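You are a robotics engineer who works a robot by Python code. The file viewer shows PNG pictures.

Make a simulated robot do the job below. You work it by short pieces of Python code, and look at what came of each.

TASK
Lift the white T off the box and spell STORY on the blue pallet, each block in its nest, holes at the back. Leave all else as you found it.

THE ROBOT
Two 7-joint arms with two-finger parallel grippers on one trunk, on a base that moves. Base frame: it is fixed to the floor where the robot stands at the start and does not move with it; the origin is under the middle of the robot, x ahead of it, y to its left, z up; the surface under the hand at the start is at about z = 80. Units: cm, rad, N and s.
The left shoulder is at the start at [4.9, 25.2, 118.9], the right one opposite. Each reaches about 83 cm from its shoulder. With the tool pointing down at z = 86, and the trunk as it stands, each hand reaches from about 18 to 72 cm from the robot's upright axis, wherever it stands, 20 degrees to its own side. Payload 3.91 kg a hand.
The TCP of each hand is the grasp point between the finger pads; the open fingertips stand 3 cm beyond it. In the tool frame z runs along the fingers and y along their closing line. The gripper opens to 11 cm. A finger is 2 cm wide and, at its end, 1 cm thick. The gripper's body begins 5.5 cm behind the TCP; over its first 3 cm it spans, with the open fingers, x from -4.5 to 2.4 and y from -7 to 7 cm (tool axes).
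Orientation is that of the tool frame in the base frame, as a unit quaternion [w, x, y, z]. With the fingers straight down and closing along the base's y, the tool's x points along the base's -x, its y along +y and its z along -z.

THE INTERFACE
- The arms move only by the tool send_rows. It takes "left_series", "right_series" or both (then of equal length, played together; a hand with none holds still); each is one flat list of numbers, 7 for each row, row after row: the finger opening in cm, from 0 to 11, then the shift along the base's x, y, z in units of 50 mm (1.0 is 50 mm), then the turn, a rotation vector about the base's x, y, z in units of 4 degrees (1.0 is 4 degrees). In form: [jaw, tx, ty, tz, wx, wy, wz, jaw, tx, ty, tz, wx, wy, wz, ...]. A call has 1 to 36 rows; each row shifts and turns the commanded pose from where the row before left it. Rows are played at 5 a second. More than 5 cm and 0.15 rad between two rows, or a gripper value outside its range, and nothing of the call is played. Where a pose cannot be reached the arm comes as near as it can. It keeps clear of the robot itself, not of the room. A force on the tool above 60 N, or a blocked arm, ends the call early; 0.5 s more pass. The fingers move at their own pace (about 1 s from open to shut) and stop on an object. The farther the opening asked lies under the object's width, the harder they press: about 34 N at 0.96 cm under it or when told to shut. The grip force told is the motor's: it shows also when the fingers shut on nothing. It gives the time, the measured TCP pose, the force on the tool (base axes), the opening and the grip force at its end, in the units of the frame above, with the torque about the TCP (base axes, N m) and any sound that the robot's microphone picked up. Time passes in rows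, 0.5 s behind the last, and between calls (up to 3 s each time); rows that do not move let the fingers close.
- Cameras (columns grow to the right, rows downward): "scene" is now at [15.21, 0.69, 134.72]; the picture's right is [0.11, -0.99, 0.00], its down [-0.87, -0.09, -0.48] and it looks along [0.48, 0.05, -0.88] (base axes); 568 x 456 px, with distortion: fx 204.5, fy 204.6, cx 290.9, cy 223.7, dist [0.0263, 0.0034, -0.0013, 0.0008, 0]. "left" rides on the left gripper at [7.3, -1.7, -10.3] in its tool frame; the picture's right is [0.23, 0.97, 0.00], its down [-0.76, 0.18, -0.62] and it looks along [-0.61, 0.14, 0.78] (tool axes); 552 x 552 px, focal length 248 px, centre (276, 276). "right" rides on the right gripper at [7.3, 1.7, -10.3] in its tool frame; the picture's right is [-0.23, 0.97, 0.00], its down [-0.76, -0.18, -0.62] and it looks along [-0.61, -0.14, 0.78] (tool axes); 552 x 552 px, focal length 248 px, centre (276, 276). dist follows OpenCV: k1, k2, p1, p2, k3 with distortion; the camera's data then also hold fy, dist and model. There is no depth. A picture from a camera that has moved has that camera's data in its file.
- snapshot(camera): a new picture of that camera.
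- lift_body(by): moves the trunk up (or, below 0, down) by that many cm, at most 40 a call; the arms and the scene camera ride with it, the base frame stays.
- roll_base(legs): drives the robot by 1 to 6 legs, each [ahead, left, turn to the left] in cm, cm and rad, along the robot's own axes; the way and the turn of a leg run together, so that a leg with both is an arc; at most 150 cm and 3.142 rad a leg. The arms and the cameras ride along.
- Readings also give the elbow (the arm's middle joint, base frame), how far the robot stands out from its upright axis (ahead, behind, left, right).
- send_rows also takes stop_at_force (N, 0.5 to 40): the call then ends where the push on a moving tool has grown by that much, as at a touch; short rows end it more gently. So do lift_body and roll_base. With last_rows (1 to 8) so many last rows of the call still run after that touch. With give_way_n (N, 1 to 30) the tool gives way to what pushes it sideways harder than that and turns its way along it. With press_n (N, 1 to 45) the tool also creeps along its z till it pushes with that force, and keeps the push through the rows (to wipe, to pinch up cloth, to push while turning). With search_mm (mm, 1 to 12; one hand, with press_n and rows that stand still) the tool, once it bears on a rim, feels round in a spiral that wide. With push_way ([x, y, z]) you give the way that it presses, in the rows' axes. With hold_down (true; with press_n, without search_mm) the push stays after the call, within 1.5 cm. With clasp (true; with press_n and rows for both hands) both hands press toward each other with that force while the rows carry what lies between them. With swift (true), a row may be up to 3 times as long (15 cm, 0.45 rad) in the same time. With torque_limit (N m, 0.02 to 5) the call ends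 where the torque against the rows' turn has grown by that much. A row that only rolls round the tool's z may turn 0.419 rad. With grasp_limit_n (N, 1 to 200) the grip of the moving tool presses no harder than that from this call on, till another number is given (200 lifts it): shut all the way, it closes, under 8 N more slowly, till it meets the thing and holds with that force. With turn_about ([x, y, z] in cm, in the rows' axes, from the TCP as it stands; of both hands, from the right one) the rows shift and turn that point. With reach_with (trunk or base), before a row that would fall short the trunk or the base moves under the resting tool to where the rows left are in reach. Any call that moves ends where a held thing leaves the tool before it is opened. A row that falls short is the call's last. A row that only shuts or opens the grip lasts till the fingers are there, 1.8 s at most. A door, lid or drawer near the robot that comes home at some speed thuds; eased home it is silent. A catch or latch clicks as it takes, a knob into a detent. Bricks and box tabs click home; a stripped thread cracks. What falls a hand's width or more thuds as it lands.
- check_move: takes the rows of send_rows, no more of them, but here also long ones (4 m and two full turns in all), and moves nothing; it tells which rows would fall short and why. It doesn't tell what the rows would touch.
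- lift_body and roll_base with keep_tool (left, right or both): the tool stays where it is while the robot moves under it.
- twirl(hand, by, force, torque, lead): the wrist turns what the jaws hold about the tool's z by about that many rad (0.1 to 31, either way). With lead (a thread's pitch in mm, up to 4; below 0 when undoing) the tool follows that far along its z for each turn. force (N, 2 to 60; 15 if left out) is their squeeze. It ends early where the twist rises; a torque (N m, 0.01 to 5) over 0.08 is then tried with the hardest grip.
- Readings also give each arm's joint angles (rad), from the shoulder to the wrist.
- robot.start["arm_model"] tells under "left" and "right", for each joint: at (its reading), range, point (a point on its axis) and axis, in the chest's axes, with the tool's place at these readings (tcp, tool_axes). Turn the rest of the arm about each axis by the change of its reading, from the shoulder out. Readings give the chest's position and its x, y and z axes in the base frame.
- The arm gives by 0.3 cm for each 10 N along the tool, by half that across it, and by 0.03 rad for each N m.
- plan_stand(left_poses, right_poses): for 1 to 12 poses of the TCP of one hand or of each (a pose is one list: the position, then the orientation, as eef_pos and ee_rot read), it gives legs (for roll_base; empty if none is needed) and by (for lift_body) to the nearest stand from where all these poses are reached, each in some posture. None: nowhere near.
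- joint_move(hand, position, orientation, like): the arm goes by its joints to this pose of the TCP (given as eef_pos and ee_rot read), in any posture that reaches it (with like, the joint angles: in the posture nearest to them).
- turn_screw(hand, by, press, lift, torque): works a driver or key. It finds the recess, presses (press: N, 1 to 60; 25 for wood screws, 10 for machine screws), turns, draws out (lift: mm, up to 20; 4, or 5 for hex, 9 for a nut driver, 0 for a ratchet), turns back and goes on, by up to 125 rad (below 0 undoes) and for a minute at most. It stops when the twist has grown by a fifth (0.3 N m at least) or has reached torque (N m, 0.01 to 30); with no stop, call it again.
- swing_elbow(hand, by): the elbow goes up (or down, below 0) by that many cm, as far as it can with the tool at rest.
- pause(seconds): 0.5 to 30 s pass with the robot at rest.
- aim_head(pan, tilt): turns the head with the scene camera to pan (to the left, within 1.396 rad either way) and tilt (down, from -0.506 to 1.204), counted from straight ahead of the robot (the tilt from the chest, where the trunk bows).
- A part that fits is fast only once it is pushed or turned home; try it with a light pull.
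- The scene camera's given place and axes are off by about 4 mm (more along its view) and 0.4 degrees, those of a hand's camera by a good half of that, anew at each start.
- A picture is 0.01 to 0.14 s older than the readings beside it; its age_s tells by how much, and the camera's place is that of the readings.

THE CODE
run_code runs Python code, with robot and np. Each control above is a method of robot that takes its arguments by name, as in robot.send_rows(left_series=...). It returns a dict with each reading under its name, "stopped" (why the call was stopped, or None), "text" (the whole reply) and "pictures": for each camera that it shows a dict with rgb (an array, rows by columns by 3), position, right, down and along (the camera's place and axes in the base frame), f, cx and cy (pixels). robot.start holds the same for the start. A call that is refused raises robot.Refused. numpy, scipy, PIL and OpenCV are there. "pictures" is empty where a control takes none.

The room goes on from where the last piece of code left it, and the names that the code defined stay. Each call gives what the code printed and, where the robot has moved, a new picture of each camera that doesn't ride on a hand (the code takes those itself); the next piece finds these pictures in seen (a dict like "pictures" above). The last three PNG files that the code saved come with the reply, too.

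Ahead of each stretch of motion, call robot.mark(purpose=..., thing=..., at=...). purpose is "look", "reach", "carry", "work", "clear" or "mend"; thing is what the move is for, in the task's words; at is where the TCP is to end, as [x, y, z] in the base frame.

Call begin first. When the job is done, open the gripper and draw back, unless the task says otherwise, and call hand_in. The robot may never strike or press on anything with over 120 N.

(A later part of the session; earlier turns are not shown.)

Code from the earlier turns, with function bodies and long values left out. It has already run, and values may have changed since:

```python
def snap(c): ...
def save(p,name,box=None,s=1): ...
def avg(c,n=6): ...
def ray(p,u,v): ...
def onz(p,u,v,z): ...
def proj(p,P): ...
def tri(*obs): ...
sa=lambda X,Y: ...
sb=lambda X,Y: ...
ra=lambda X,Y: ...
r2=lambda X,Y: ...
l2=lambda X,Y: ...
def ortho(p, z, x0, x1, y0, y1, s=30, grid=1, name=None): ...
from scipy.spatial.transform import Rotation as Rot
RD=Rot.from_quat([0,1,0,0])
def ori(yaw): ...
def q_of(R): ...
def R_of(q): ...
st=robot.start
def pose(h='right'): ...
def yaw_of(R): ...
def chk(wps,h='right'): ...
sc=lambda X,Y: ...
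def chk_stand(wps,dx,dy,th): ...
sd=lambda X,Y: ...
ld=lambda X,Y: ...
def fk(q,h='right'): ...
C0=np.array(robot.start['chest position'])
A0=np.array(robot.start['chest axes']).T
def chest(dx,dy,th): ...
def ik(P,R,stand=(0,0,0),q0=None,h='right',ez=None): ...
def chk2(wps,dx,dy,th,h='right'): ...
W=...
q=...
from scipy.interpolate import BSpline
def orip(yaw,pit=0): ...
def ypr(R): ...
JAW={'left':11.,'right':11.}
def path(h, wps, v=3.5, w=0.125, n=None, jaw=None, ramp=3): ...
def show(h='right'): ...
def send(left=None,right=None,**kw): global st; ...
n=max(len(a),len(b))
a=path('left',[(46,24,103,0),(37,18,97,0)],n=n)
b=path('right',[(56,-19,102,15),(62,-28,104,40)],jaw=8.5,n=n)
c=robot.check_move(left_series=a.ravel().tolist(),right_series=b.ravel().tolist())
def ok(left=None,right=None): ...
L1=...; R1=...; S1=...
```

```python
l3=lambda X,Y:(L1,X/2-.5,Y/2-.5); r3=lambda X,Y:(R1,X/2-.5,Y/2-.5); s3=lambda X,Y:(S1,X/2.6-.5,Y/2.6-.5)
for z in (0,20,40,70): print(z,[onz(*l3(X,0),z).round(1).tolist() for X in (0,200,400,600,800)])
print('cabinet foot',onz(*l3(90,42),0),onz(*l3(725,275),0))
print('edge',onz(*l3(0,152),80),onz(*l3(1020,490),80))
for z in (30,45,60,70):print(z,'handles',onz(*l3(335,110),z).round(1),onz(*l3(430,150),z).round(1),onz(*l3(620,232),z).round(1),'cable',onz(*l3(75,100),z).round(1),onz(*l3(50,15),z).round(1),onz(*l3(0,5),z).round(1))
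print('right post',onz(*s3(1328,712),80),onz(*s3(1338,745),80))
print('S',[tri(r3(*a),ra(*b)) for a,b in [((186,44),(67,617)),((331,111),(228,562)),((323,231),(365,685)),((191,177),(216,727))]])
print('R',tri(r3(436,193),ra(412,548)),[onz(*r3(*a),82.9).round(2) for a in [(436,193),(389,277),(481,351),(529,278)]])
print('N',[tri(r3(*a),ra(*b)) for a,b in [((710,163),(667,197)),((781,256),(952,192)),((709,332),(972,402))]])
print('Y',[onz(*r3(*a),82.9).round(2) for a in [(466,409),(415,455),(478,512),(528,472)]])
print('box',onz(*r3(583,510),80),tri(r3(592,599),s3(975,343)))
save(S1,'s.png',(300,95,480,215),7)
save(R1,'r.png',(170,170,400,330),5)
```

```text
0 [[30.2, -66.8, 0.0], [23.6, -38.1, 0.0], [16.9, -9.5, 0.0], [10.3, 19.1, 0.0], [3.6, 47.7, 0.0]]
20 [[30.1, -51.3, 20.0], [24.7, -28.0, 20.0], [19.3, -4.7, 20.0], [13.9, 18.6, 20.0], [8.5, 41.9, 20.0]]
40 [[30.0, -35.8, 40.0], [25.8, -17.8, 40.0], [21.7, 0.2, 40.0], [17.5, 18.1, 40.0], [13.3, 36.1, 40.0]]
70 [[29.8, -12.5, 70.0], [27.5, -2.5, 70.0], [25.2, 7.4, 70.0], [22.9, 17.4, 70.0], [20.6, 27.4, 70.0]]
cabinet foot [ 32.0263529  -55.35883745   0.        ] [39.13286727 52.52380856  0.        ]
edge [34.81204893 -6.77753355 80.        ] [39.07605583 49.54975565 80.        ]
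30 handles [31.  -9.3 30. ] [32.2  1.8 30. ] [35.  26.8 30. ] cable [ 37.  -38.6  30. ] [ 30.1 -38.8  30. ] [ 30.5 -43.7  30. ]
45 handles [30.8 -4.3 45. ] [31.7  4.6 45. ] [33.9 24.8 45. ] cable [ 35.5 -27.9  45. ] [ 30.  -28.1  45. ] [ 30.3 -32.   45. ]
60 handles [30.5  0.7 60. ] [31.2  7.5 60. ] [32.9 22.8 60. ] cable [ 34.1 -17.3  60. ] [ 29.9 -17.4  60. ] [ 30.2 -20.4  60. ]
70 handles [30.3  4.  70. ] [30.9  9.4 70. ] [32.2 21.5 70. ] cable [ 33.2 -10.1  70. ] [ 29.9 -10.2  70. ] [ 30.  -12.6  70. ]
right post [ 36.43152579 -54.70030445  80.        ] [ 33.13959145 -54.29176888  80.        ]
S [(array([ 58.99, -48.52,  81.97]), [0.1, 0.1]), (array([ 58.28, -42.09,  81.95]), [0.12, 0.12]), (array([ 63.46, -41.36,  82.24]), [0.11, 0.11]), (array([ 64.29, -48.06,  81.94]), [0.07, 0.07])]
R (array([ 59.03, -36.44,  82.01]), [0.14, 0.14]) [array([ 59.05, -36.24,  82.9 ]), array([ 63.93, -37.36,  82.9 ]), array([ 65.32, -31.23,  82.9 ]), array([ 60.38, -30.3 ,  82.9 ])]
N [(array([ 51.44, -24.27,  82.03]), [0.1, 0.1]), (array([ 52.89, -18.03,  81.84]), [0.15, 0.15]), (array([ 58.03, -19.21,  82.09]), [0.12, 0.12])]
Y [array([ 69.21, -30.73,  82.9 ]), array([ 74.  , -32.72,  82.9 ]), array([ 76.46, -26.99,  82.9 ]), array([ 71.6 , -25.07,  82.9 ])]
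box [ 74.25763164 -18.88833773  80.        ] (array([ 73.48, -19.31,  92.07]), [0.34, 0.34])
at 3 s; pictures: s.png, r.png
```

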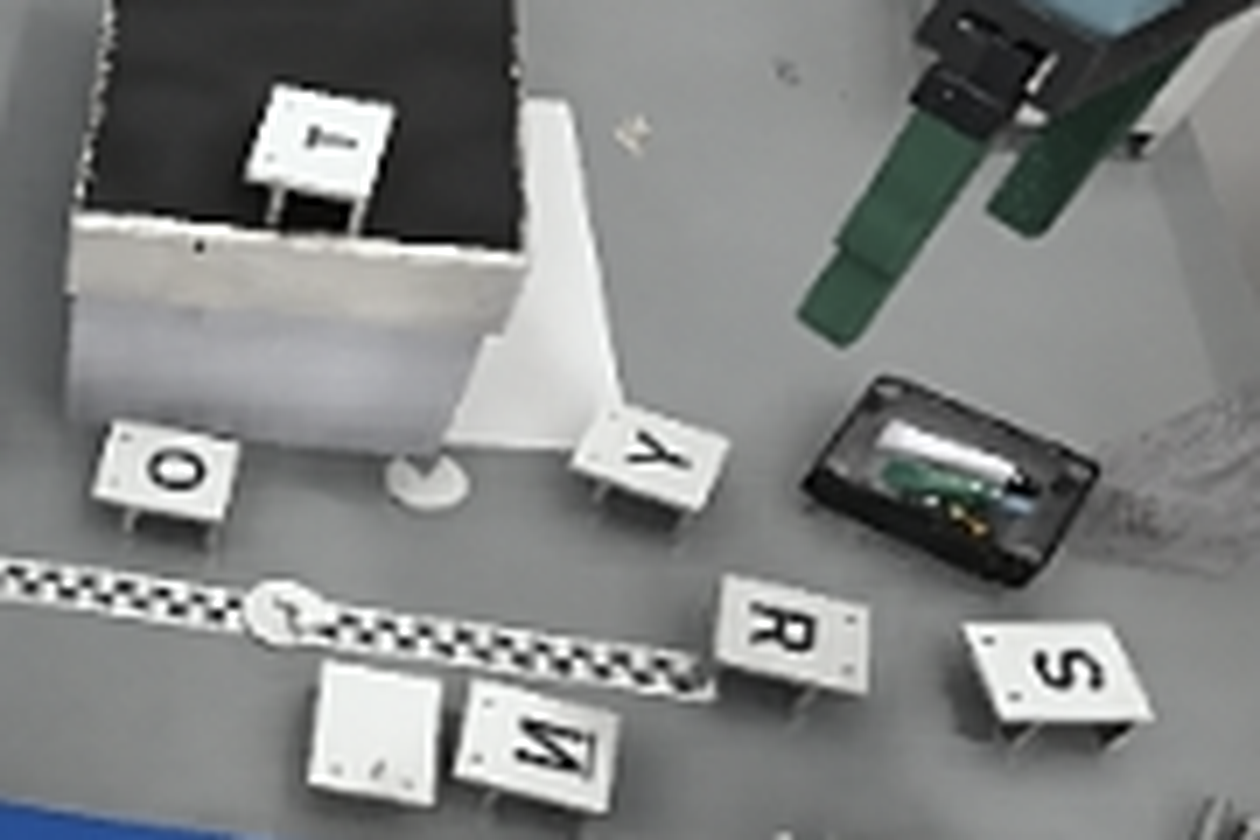

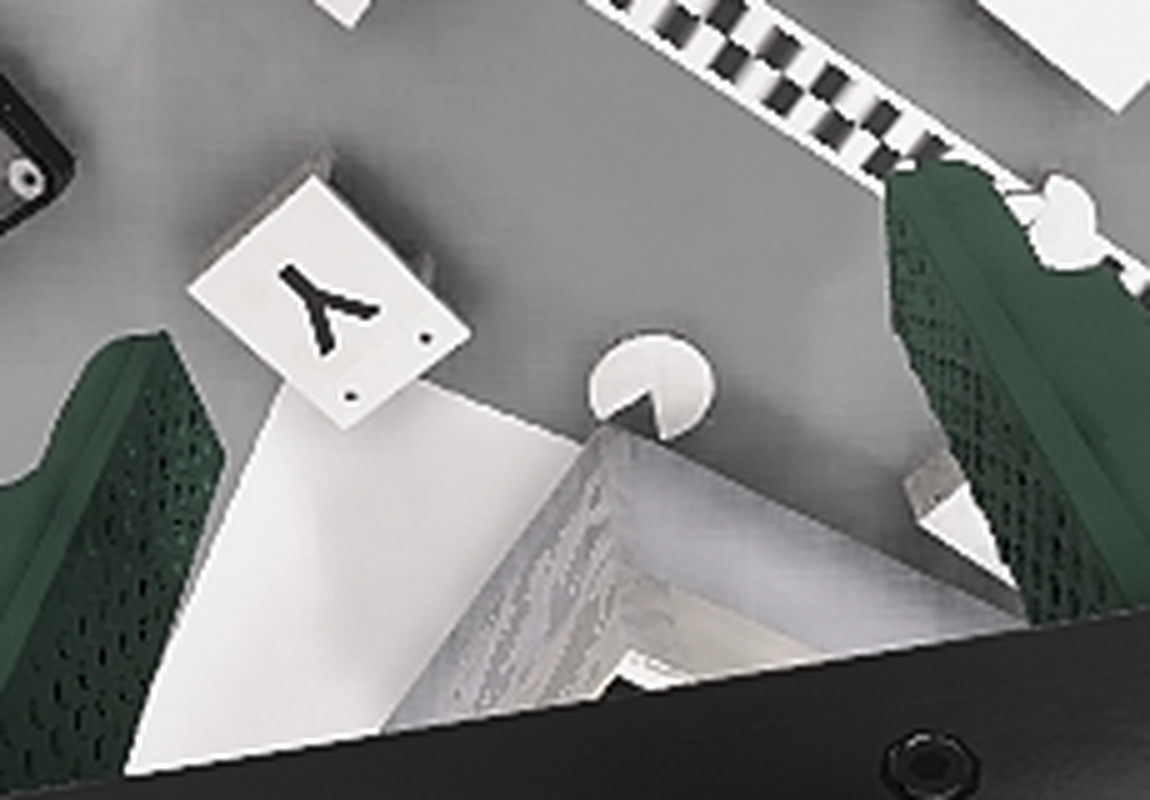

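```python
PL=np.array([38,17,91.]);RL=orip(0,25)
q0=np.array(st['left_joint angles']);q=q0
for ez in (104,98,93,89,89): q,e,err=ik(PL,RL,q0=q,h='left',ez=ez)
print(q,e,err);qL=q
for s in np.linspace(0,1,6):
    p,_,pts=fk(q0+(qL-q0)*s,'left');print((A0@p+C0).round(1),(A0@pts[3]+C0).round(1))
W.update({'S':[(61,-44.5,92,95),(61,-44.5,84.5,95)],'R':[(62,-34,92,-102),(62,-34,84.5,-102)],'Y':[(73,-29,94,67),(73,-29,84.5,67)],'n4':[(44.8,-3.4,90,86),(44.8,-3.4,85.4,86)]})
for s in [(0,7,22),(0,7,20),(0,7,18),(1,7,20)]:
    print(s,{k:v for k,v in ((k,chk2(w,*s)) for k,w in W.items()) if v!='ok'}, ik(np.array([77,-9.7,97]),ori(82),s))
```

```text
[ 0.74  0.52 -0.7   2.41  0.38 -1.98  0.95] [17.7 40.2 91.9] 0.02
[37.  18.2 97. ] [ 28.5  47.5 110.9]
[37.7 16.6 95.3] [ 28.   46.  106.8]
[38.1 15.4 94. ] [ 26.7  44.6 102.6]
[38.5 14.9 93.1] [24.5 43.1 98.6]
[38.5 15.4 92.1] [21.5 41.6 95. ]
[38.1 17.  91.1] [17.8 40.1 91.9]
(0, 7, 22) {} (array([ 1.73,  0.51, -0.91,  0.52,  0.99, -1.68, -1.13]), array([ 46.9, -16.5, 114.4]), 0.0)
(0, 7, 20) {} (array([ 1.8 ,  0.38, -0.91,  0.31,  0.96, -1.62, -1.22]), array([ 46.4, -13.8, 116.3]), 0.0)
(0, 7, 18) {'Tw': ' row 2, 3 (row 2: the arm is stretched; short by 0.7 cm and 0.035 rad; the last pose is in r'} (array([ 1.84,  0.3 , -0.95,  0.19,  0.97, -1.57, -1.26]), array([ 45.6, -12.5, 117.4]), 0.59)
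(1, 7, 20) {'n3': ' row 1 (row 1: joint 6, 7 at its end (1 is at the shoulder); short by 0.3 cm and 0.035 rad; '} (array([ 1.72,  0.48, -0.91,  0.56,  1.  , -1.69, -1.1 ]), array([ 47.1, -17.2, 114.1]), 0.0)
at 3 s; pictures: scene
```

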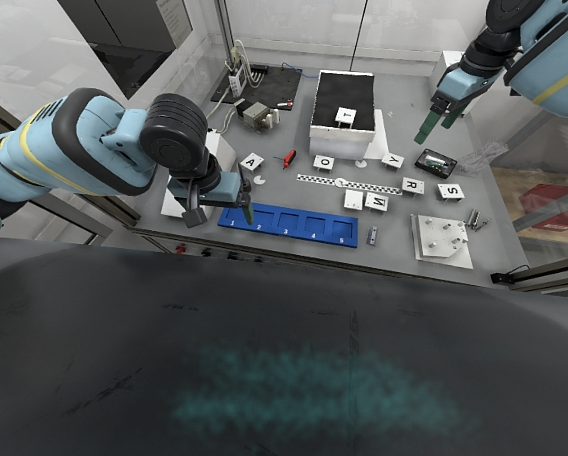

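```python
PL=np.array([40.5,17,91.]);RL=orip(0,38)
q=qL
for ez in (89,88,87,87): q,e,err=ik(PL,RL,q0=q,h='left',ez=ez)
print(q,e,err);qL=q
for s in np.linspace(0,1,6):
    p,_,pts=fk(q0+(qL-q0)*s,'left');print((A0@p+C0).round(1),(A0@pts[3]+C0).round(1))
if err<.2 and e[1]<37:
    robot.mark(purpose='clear',thing='left arm, out of the way to the white T and the pallet',at=PL.tolist())
    st=robot.joint_move(hand='left',position=PL.tolist(),orientation=[float(x) for x in q_of(RL)],like=qL.tolist())
    show('left');print(st['stands out'])
```

```text
[ 0.47  0.29 -0.5   2.41 -0.04 -1.79  0.56] [10.7 33.3 87. ] 0.0
[37.  18.2 97. ] [ 28.5  47.5 110.9]
[38.4 14.2 95.1] [ 28.1  44.9 105.1]
[39.6 11.3 94.3] [26.  42.1 99.4]
[40.7 10.4 93.8] [22.3 39.3 94.1]
[41.3 12.3 92.9] [17.1 36.4 89.8]
[40.5 17.  90.8] [10.7 33.4 87. ]
t 5.0 stop None left [40.52, 17.06, 91.11] [-0.1 38.1 -0.1] F [-0.1, -0.2, 0.6] M [-0.02, -0.02, 0.02] open 10.99 0.0 elbow [17.79, 43.18, 93.89] q [0.775, 0.639, -0.846, 2.419, 0.197, -1.752, 1.033]
[67.1, 28.0, 51.0, 48.4]
at 5 s; pictures: scene
```

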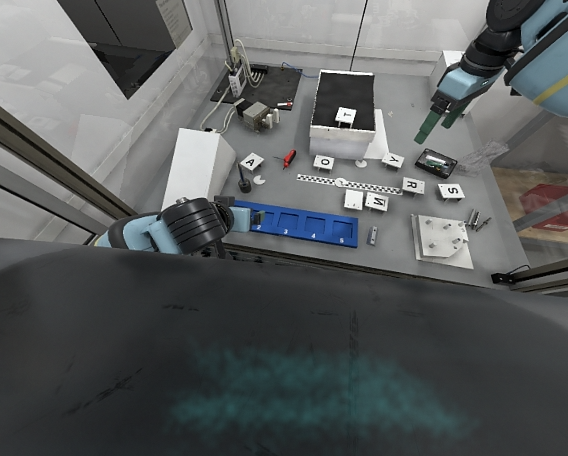

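```python
st=robot.swing_elbow(hand='left',by=-7);show('left');print(st['stands out'])
print(onz(*s3(290,597),81),onz(*s3(262,640),81))
```

```text
t 6.3 stop None left [40.49, 17.02, 91.07] [-0.  37.9 -0.2] F [-0.1, 0.0, 1.3] M [-0.02, -0.01, -0.02] open 10.99 0.2 elbow [10.74, 33.2, 87.0] q [0.468, 0.29, -0.492, 2.417, -0.035, -1.791, 0.553]
[67.1, 28.0, 40.3, 48.5]
[37.29199051 55.55674767 81.        ] [32.08382123 55.71203511 81.        ]
at 6 s; pictures: scene
```

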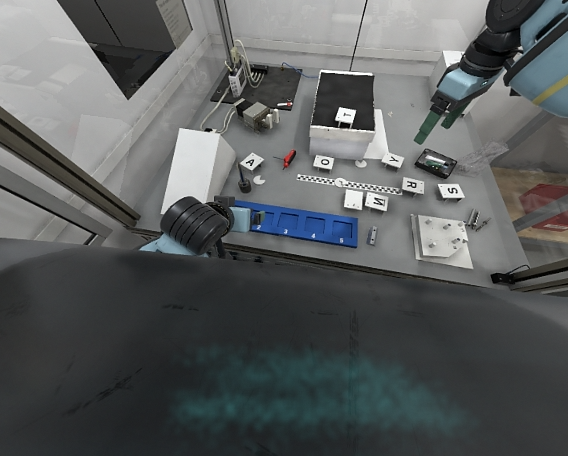

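```python
robot.mark(purpose='reach',thing='white T',at=[62,-28,104])
st=robot.roll_base(legs=[[1.3,6.9,0.40]],keep_tool='right');show();show('left');print(st['robot x, y, heading'],st['chest position'])
R2=avg('right',3);S2=avg('scene',4)
save(S2,'s.png',(200,60,568,310),4)
```

```text
t 10.0 stop None right [61.67, -27.92, 104.04] [40.  -0.  -0.1] F [-0.1, 0.0, 0.3] M [-0.02, 0.04, -0.01] open 8.5 0.0 elbow [33.96, -40.67, 117.85] q [1.592, 1.41, -1.044, 1.573, 1.511, -1.752, -0.154]
t 10.0 stop None left [30.61, 38.67, 91.02] [22.7 38.  -0.1] F [-0.5, -0.4, -0.2] M [0.03, -0.03, 0.03] open 10.99 0.0 elbow [-3.38, 42.04, 87.0] q [0.469, 0.291, -0.494, 2.419, -0.035, -1.789, 0.557]
[0.1, 7.48, 0.401] [2.72, 8.36, 119.6]
at 10 s; pictures: scene, s.png
```

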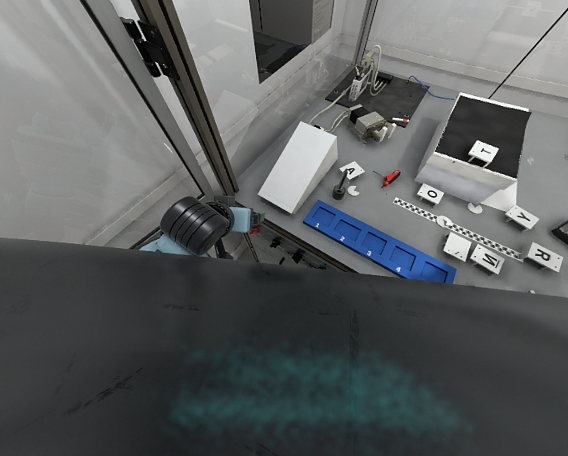

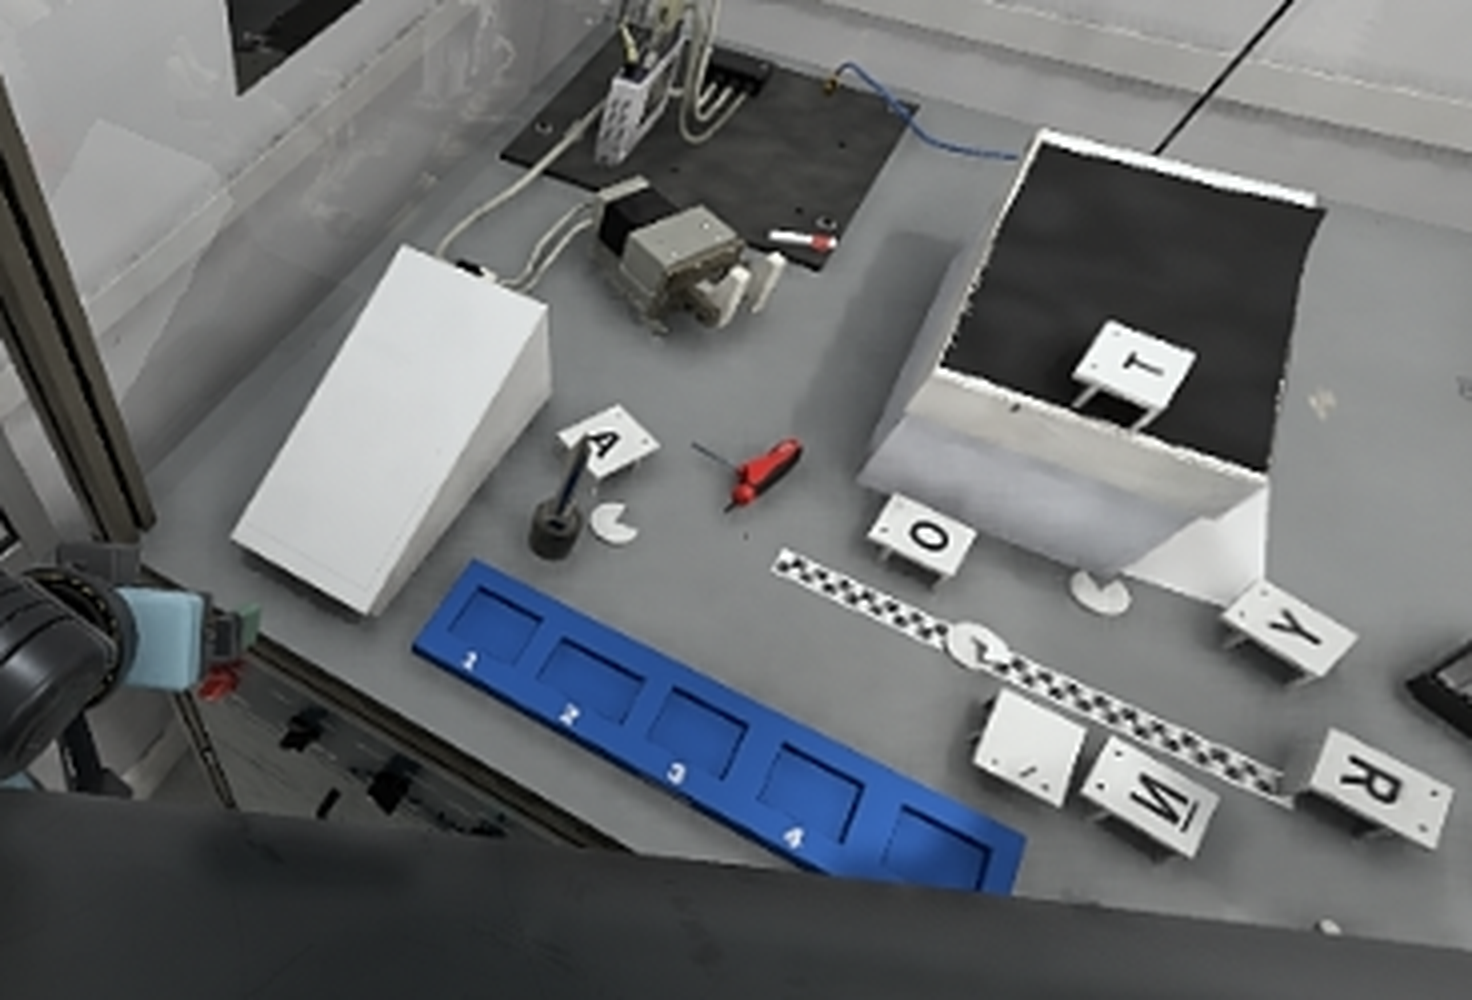

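```python
s4=lambda X,Y:(S2,200+X/4-.5,60+Y/4-.5)
print([tri(sa(*a),s4(*b)) for a,b in zip([(395,136),(532,158),(505,265),(360,243)],[(1112,321),(1197,355),(1160,410),(1072,374)])])
print([onz(*s4(*b),95).round(2) for b in [(1112,321),(1197,355),(1160,410),(1072,374)]])
b=path('right',[(70,-17,104,62),(76.7,-10,101.5,82)])
if ok(right=b):
    robot.mark(purpose='reach',thing='white T',at=[76.7,-10,101.5])
    send(right=b)
    R3=avg('right',4);S3=avg('scene',4)
    save(R3,'r.png',(60,0,500,350),3);save(S3,'s.png',(400,60,568,240),6)
```

```text
[(array([80.2 , -7.6 , 95.35]), [0.06, 0.06]), (array([ 79.97, -13.03,  94.86]), [0.11, 0.11]), (array([ 75.  , -12.13,  93.81]), [0.05, 0.05]), (array([74.94, -6.46, 94.45]), [0.0, 0.0])]
[array([80.68, -7.77, 95.  ]), array([ 79.54, -12.89,  95.  ]), array([ 73.12, -11.35,  95.  ]), array([74.1 , -6.18, 95.  ])]
9 every row is in reach
t 12.2 stop None right [76.58, -9.84, 101.52] [82.1  0.  -0.3] F [-0.2, -0.2, -0.4] M [0.0, -0.02, 0.02] open 8.5 0.0 elbow [47.24, -18.5, 116.88] q [1.826, 0.62, -1.124, 0.654, 1.206, -1.719, -1.045]
   right joints allow a turn about the tool's z of: [4.014, -1.92]
at 12 s; pictures: scene, r.png, s.png
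```

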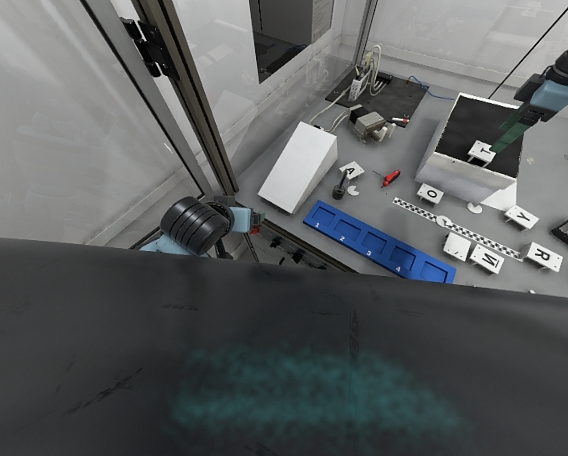

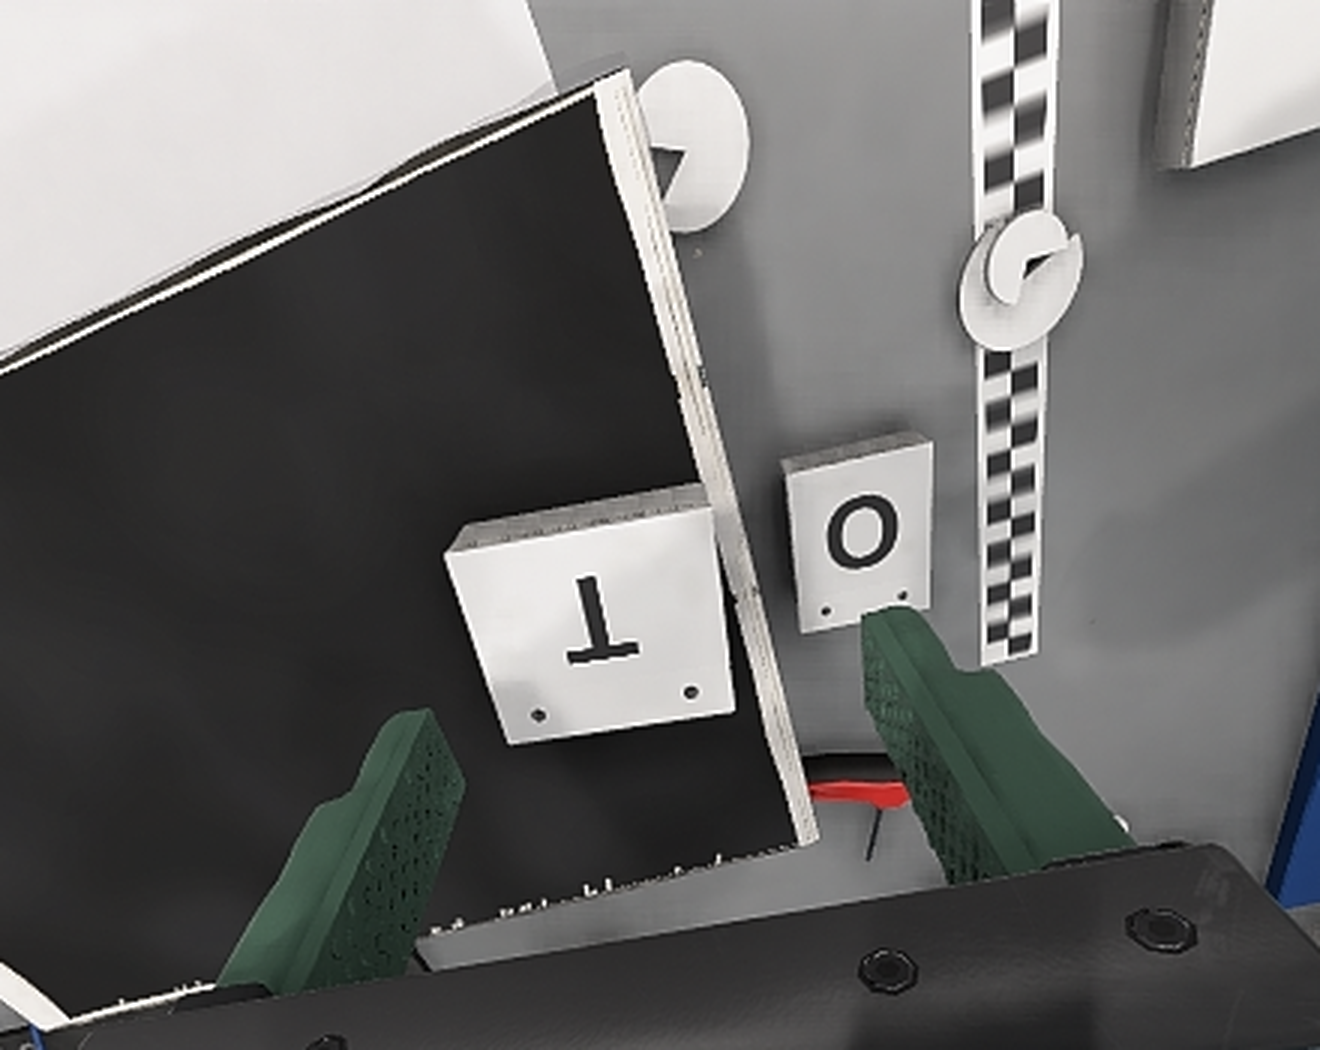

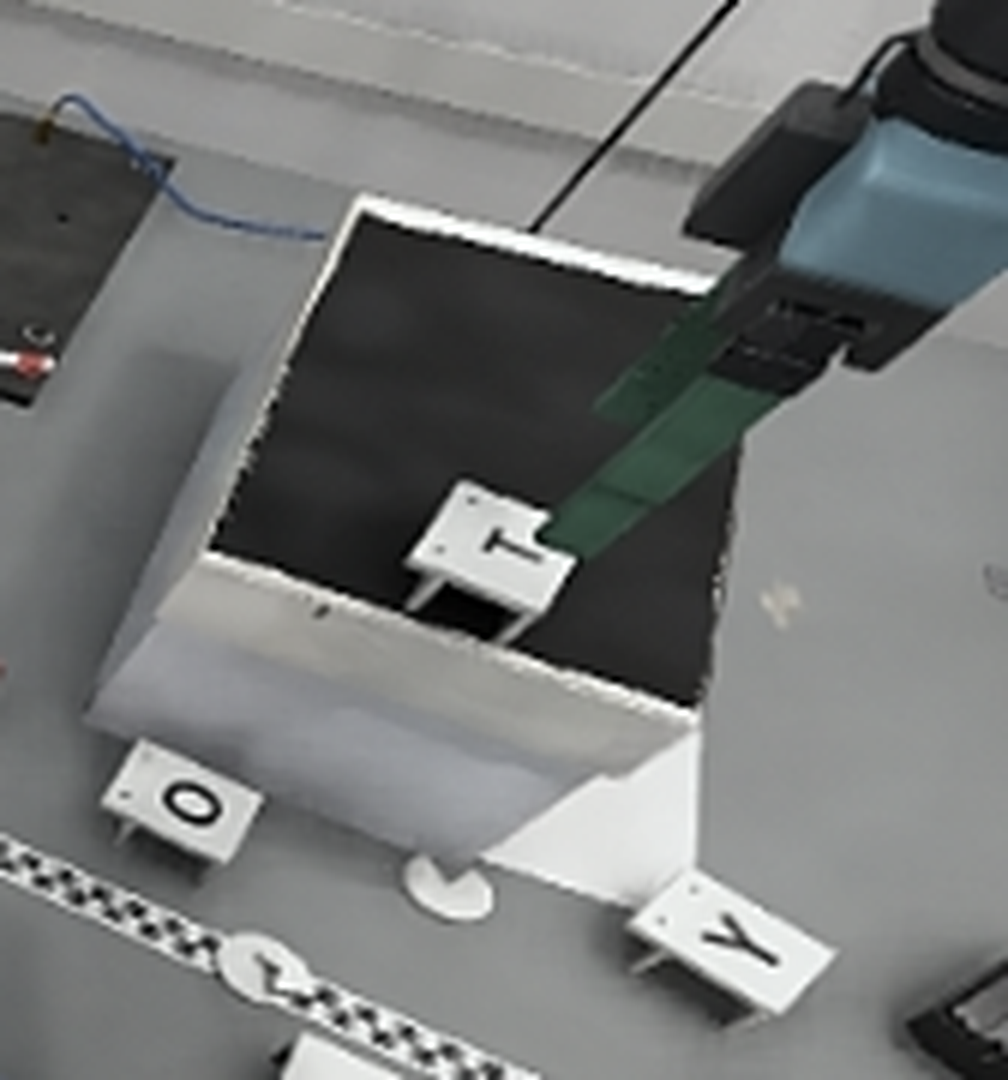

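```python
def rz(p): return lambda X,Y:(p,60+X/3-.5,Y/3-.5)
r4=rz(R3)
def rect(P):
    # corners: top-left, top-right, bottom-right, bottom-left as the letter reads
    P=np.array(P);c=P.mean(0);up=(P[0]+P[1]-P[2]-P[3])/2;lf=(P[0]+P[3]-P[1]-P[2])/2
    return dict(c=c.round(2),L=round(np.linalg.norm(up),2),W=round(np.linalg.norm(lf),2),yaw_up=round(np.degrees(np.arctan2(up[1],up[0])),1),yaw_lf=round(np.degrees(np.arctan2(-lf[0],lf[1])),1))
Tc=[(736,711),(510,744),(444,553),(711,506)]
Ts=[(360,243),(395,136),(532,158),(505,265)];Ts2=[(1072,374),(1112,321),(1197,355),(1160,410)]
print([tri(r4(*c),sa(*a),s4(*b)) for c,a,b in zip(Tc,Ts,Ts2)])
for z in (94.5,95,95.5):print(rect([onz(*r4(*c),z) for c in Tc]))
Oc=[(929,608),(802,634),(785,475),(932,441)];Os=[(187,607),(210,520),(357,540),(335,635)];Os2=[(866,536),(897,493),(977,532),(948,578)]
print([tri(r4(*c),sa(*a),s4(*b)) for c,a,b in zip(Oc,Os,Os2)])
for z in (82.5,83):print(rect([onz(*r4(*c),z) for c in Oc]))
print('box',tri(r4(627,69),s4(1268,480),r3(592,599)),tri(r4(819,838),s4(936,373),sa(163,290)))
print('T foot',onz(*r4(464,524),92),onz(*r4(700,483),92),'O foot',onz(*r4(780,462),80),onz(*r4(915,431),80))
```

```text
[(array([75.4 , -6.58, 94.13]), [0.05, 0.07, 0.03]), (array([81.5 , -7.95, 94.53]), [0.13, 0.2, 0.08]), (array([ 80.43, -13.2 ,  94.58]), [0.05, 0.13, 0.1]), (array([ 74.38, -11.93,  94.22]), [0.01, 0.08, 0.08])]
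{'c': array([ 77.9 , -10.04,  94.5 ]), 'L': np.float64(5.25), 'W': np.float64(6.21), 'yaw_up': np.float64(79.0), 'yaw_lf': np.float64(78.6)}
{'c': array([ 77.78, -10.23,  95.  ]), 'L': np.float64(5.1), 'W': np.float64(6.03), 'yaw_up': np.float64(79.0), 'yaw_lf': np.float64(78.6)}
{'c': array([ 77.67, -10.43,  95.5 ]), 'L': np.float64(4.95), 'W': np.float64(5.85), 'yaw_up': np.float64(79.0), 'yaw_lf': np.float64(78.6)}
[(array([67.62, -1.44, 82.15]), [0.1, 0.12, 0.06]), (array([72.76, -2.32, 82.43]), [0.11, 0.22, 0.12]), (array([71.87, -8.66, 82.49]), [0.06, 0.21, 0.18]), (array([66.62, -7.77, 82.13]), [0.06, 0.15, 0.13])]
{'c': array([69.73, -5.21, 82.5 ]), 'L': np.float64(6.3), 'W': np.float64(5.19), 'yaw_up': np.float64(81.5), 'yaw_lf': np.float64(81.5)}
{'c': array([69.8 , -5.41, 83.  ]), 'L': np.float64(6.19), 'W': np.float64(5.1), 'yaw_up': np.float64(81.5), 'yaw_lf': np.float64(81.5)}
box (array([ 73.42, -19.39,  92.07]), [0.11, 0.23, 0.27]) (array([74.45,  0.66, 92.04]), [0.26, 0.08, 0.33])
T foot [ 80.51895647 -13.16973138  92.        ] [ 74.51991065 -11.92192319  92.        ] O foot [71.74304372 -8.56183958 80.        ] [66.63298405 -7.76651274 80.        ]
at 12 s; pictures: none, as the robot has not moved
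```

```python
def U(yaw): return np.array([np.cos(np.radians(yaw)),np.sin(np.radians(yaw)),0])
def still(j,n=1): return np.array([[j,0,0,0,0,0,0]]*n,float)
g=np.array([77.87,-10.08,96.0])+0.6*U(78.8)
b=path('right',[(g[0],g[1],99.5,78.8),(*g,78.8)],v=1.6)
if ok(right=b):
    robot.mark(purpose='reach',thing='white T',at=g.round(2).tolist())
    send(right=b,stop_at_force=8)
    R4=avg('right',3)
    if not st['stopped']:
        send(right=still(0),grasp_limit_n=20)
    R5=avg('right',4);S3=avg('scene',4)
    save(R4,'r0.png',(60,0,500,350),3);save(R5,'r.png',(60,0,500,350),3);save(S3,'s.png',(400,60,568,240),6)
```

```text
6 every row is in reach
t 15.0 stop None right [78.06, -9.5, 95.91] [78.6 -0.3  0.1] F [0.6, -0.7, -0.4] M [-0.02, -0.01, -0.01] open 8.5 0.1 elbow [47.52, -12.65, 116.31] q [1.822, 0.435, -1.127, 0.25, 1.161, -1.566, -1.182]
   right joints allow a turn about the tool's z of: [4.189, -1.745]
t 16.1 stop None right [78.06, -9.53, 95.89] [78.7 -0.2  0.1] F [0.7, -0.6, -0.3] M [0.02, 0.01, 0.01] open 6.3 18.9 elbow [47.52, -12.65, 116.31] q [1.82, 0.435, -1.127, 0.25, 1.161, -1.566, -1.18]
   right joints allow a turn about the tool's z of: [4.189, -1.745]
at 16 s; pictures: scene, r0.png, r.png, s.png
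```

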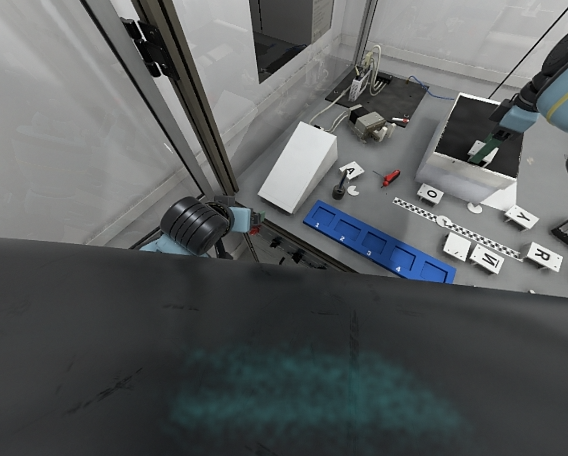

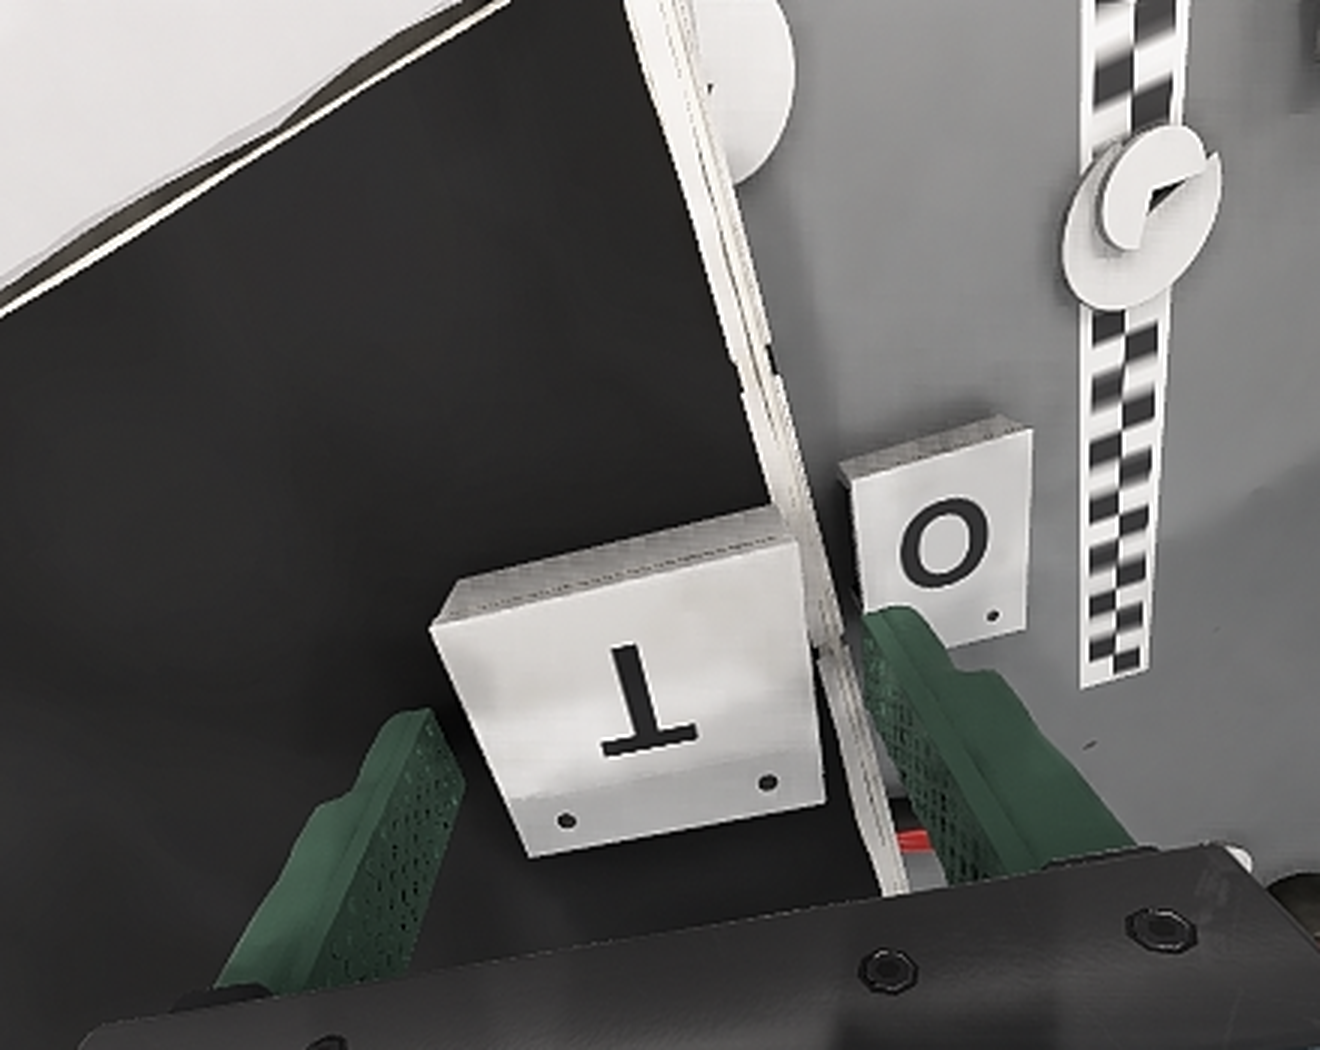

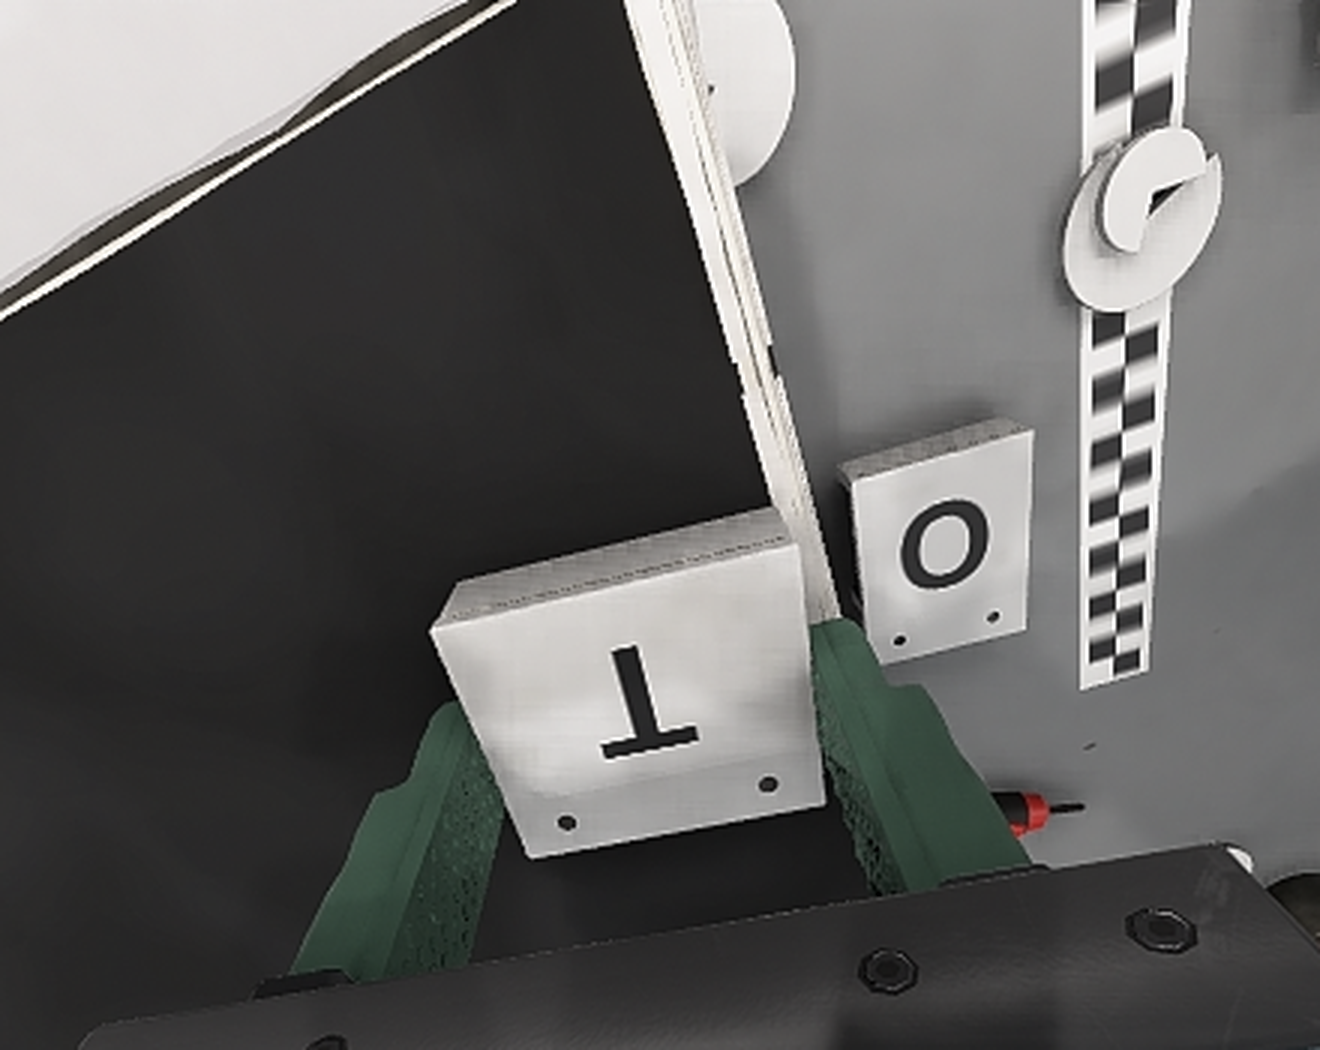

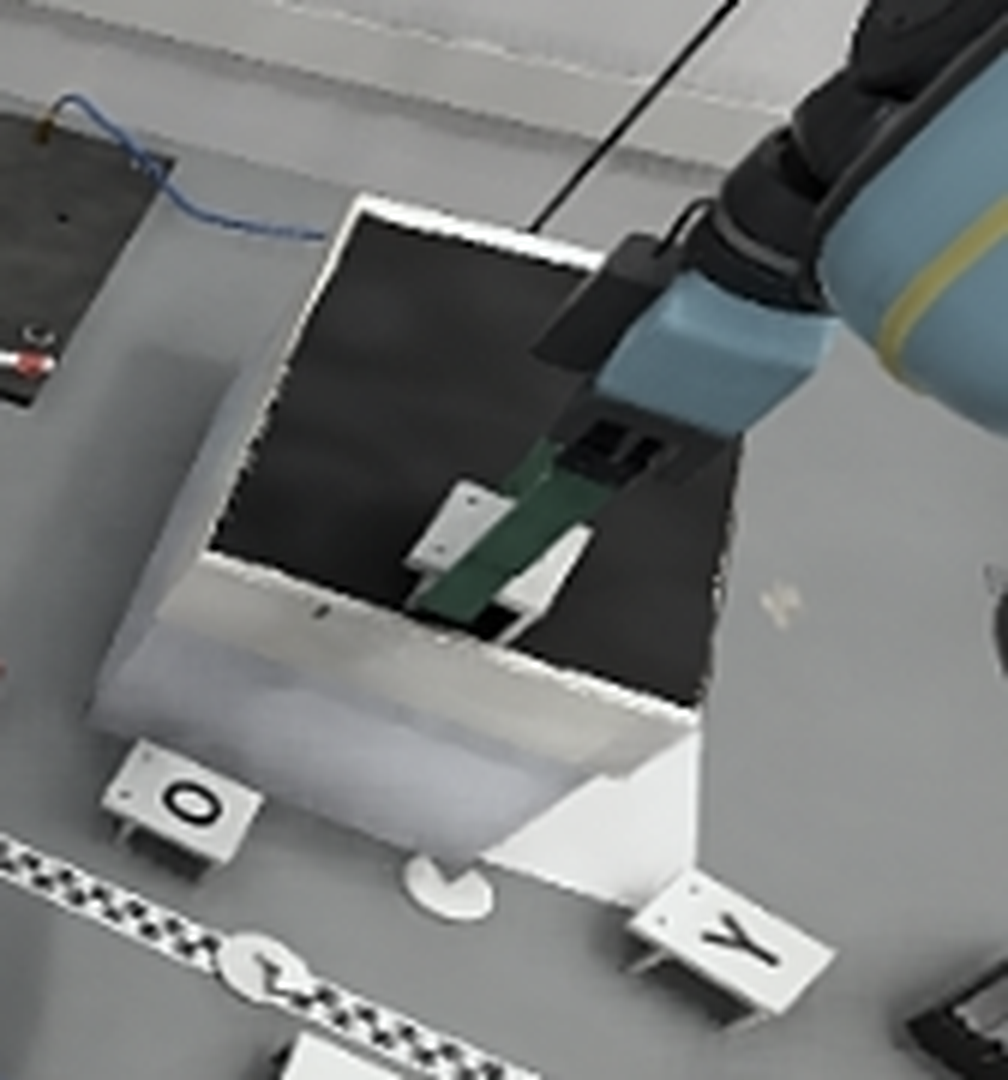

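```python
def handcam(p):
    P,R=pose();H=(R*RD.inv()).inv();c=dict(p)
    c['position']=H.apply(p['position']-P)
    for k in('right','down','along'):c[k]=H.apply(p[k])
    return c
H5=handcam(R5);print({k:np.round(H5[k],3) for k in('position','right','down','along')})
h5=rz(H5);Tc5=[(825,803),(529,859),(429,631),(797,541)]
for z in(-1.2,-1.4,-1.6):print(rect([onz(*h5(*c),z) for c in Tc5]),[onz(*h5(*c),z).round(2) for c in Tc5[2:]])
for z in(-3.6,-3.9,-4.2):print(onz(*h5(458,582),z),onz(*h5(772,506),z))
g=np.array([45.55,12.9,87.6])+1.3*U(-3.8)
b=path('right',[(77.3,-9.3,100.5,78.7),(64,-1,100,45),(g[0],g[1],94,-3.8),(*g,-3.8)])
if ok(right=b):
    robot.mark(purpose='carry',thing='white T',at=[g[0],g[1],84.8])
    send(right=b)
    R6=avg('right',4);S6=avg('scene',4)
    save(R6,'r.png',(0,0,552,350),2.6);save(S6,'s.png',(280,150,480,300),6)
```

```text
{'position': array([-7.302,  1.656, 10.413]), 'right': array([0.228, 0.974, 0.002]), 'down': array([ 0.762, -0.18 ,  0.623]), 'along': array([ 0.607, -0.14 , -0.782])}
{'c': array([-0.68,  0.01, -1.2 ]), 'L': np.float64(5.09), 'W': np.float64(6.06), 'yaw_up': np.float64(-0.1), 'yaw_lf': np.float64(0.5)} [array([-3.2 , -3.01, -1.2 ]), array([-3.26,  3.05, -1.2 ])]
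{'c': array([-0.57, -0.01, -1.4 ]), 'L': np.float64(5.18), 'W': np.float64(6.16), 'yaw_up': np.float64(-0.1), 'yaw_lf': np.float64(0.5)} [array([-3.13, -3.09, -1.4 ]), array([-3.19,  3.07, -1.4 ])]
{'c': array([-0.45, -0.04, -1.6 ]), 'L': np.float64(5.27), 'W': np.float64(6.27), 'yaw_up': np.float64(-0.1), 'yaw_lf': np.float64(0.5)} [array([-3.05, -3.17, -1.6 ]), array([-3.12,  3.09, -1.6 ])]
[-3.13706232 -3.03364936 -3.6       ] [-3.13945373  2.96302122 -3.6       ]
[-3.04790803 -3.13403661 -3.9       ] [-3.05035064  2.99101215 -3.9       ]
[-2.95875374 -3.23442386 -4.2       ] [-2.96124755  3.01900307 -4.2       ]
16 every row is in reach
t 19.8 stop None right [46.75, 12.85, 87.78] [-3.7  0.2 -0.1] F [-0.2, -0.1, 0.3] M [-0.02, 0.03, 0.01] open 6.3 19.5 elbow [43.65, -17.59, 103.88] q [1.379, 0.545, -1.229, 1.819, 1.115, -1.71, 1.627]
   right joints allow a turn about the tool's z of: [1.571, -4.712]
at 20 s; pictures: scene, r.png, s.png
```

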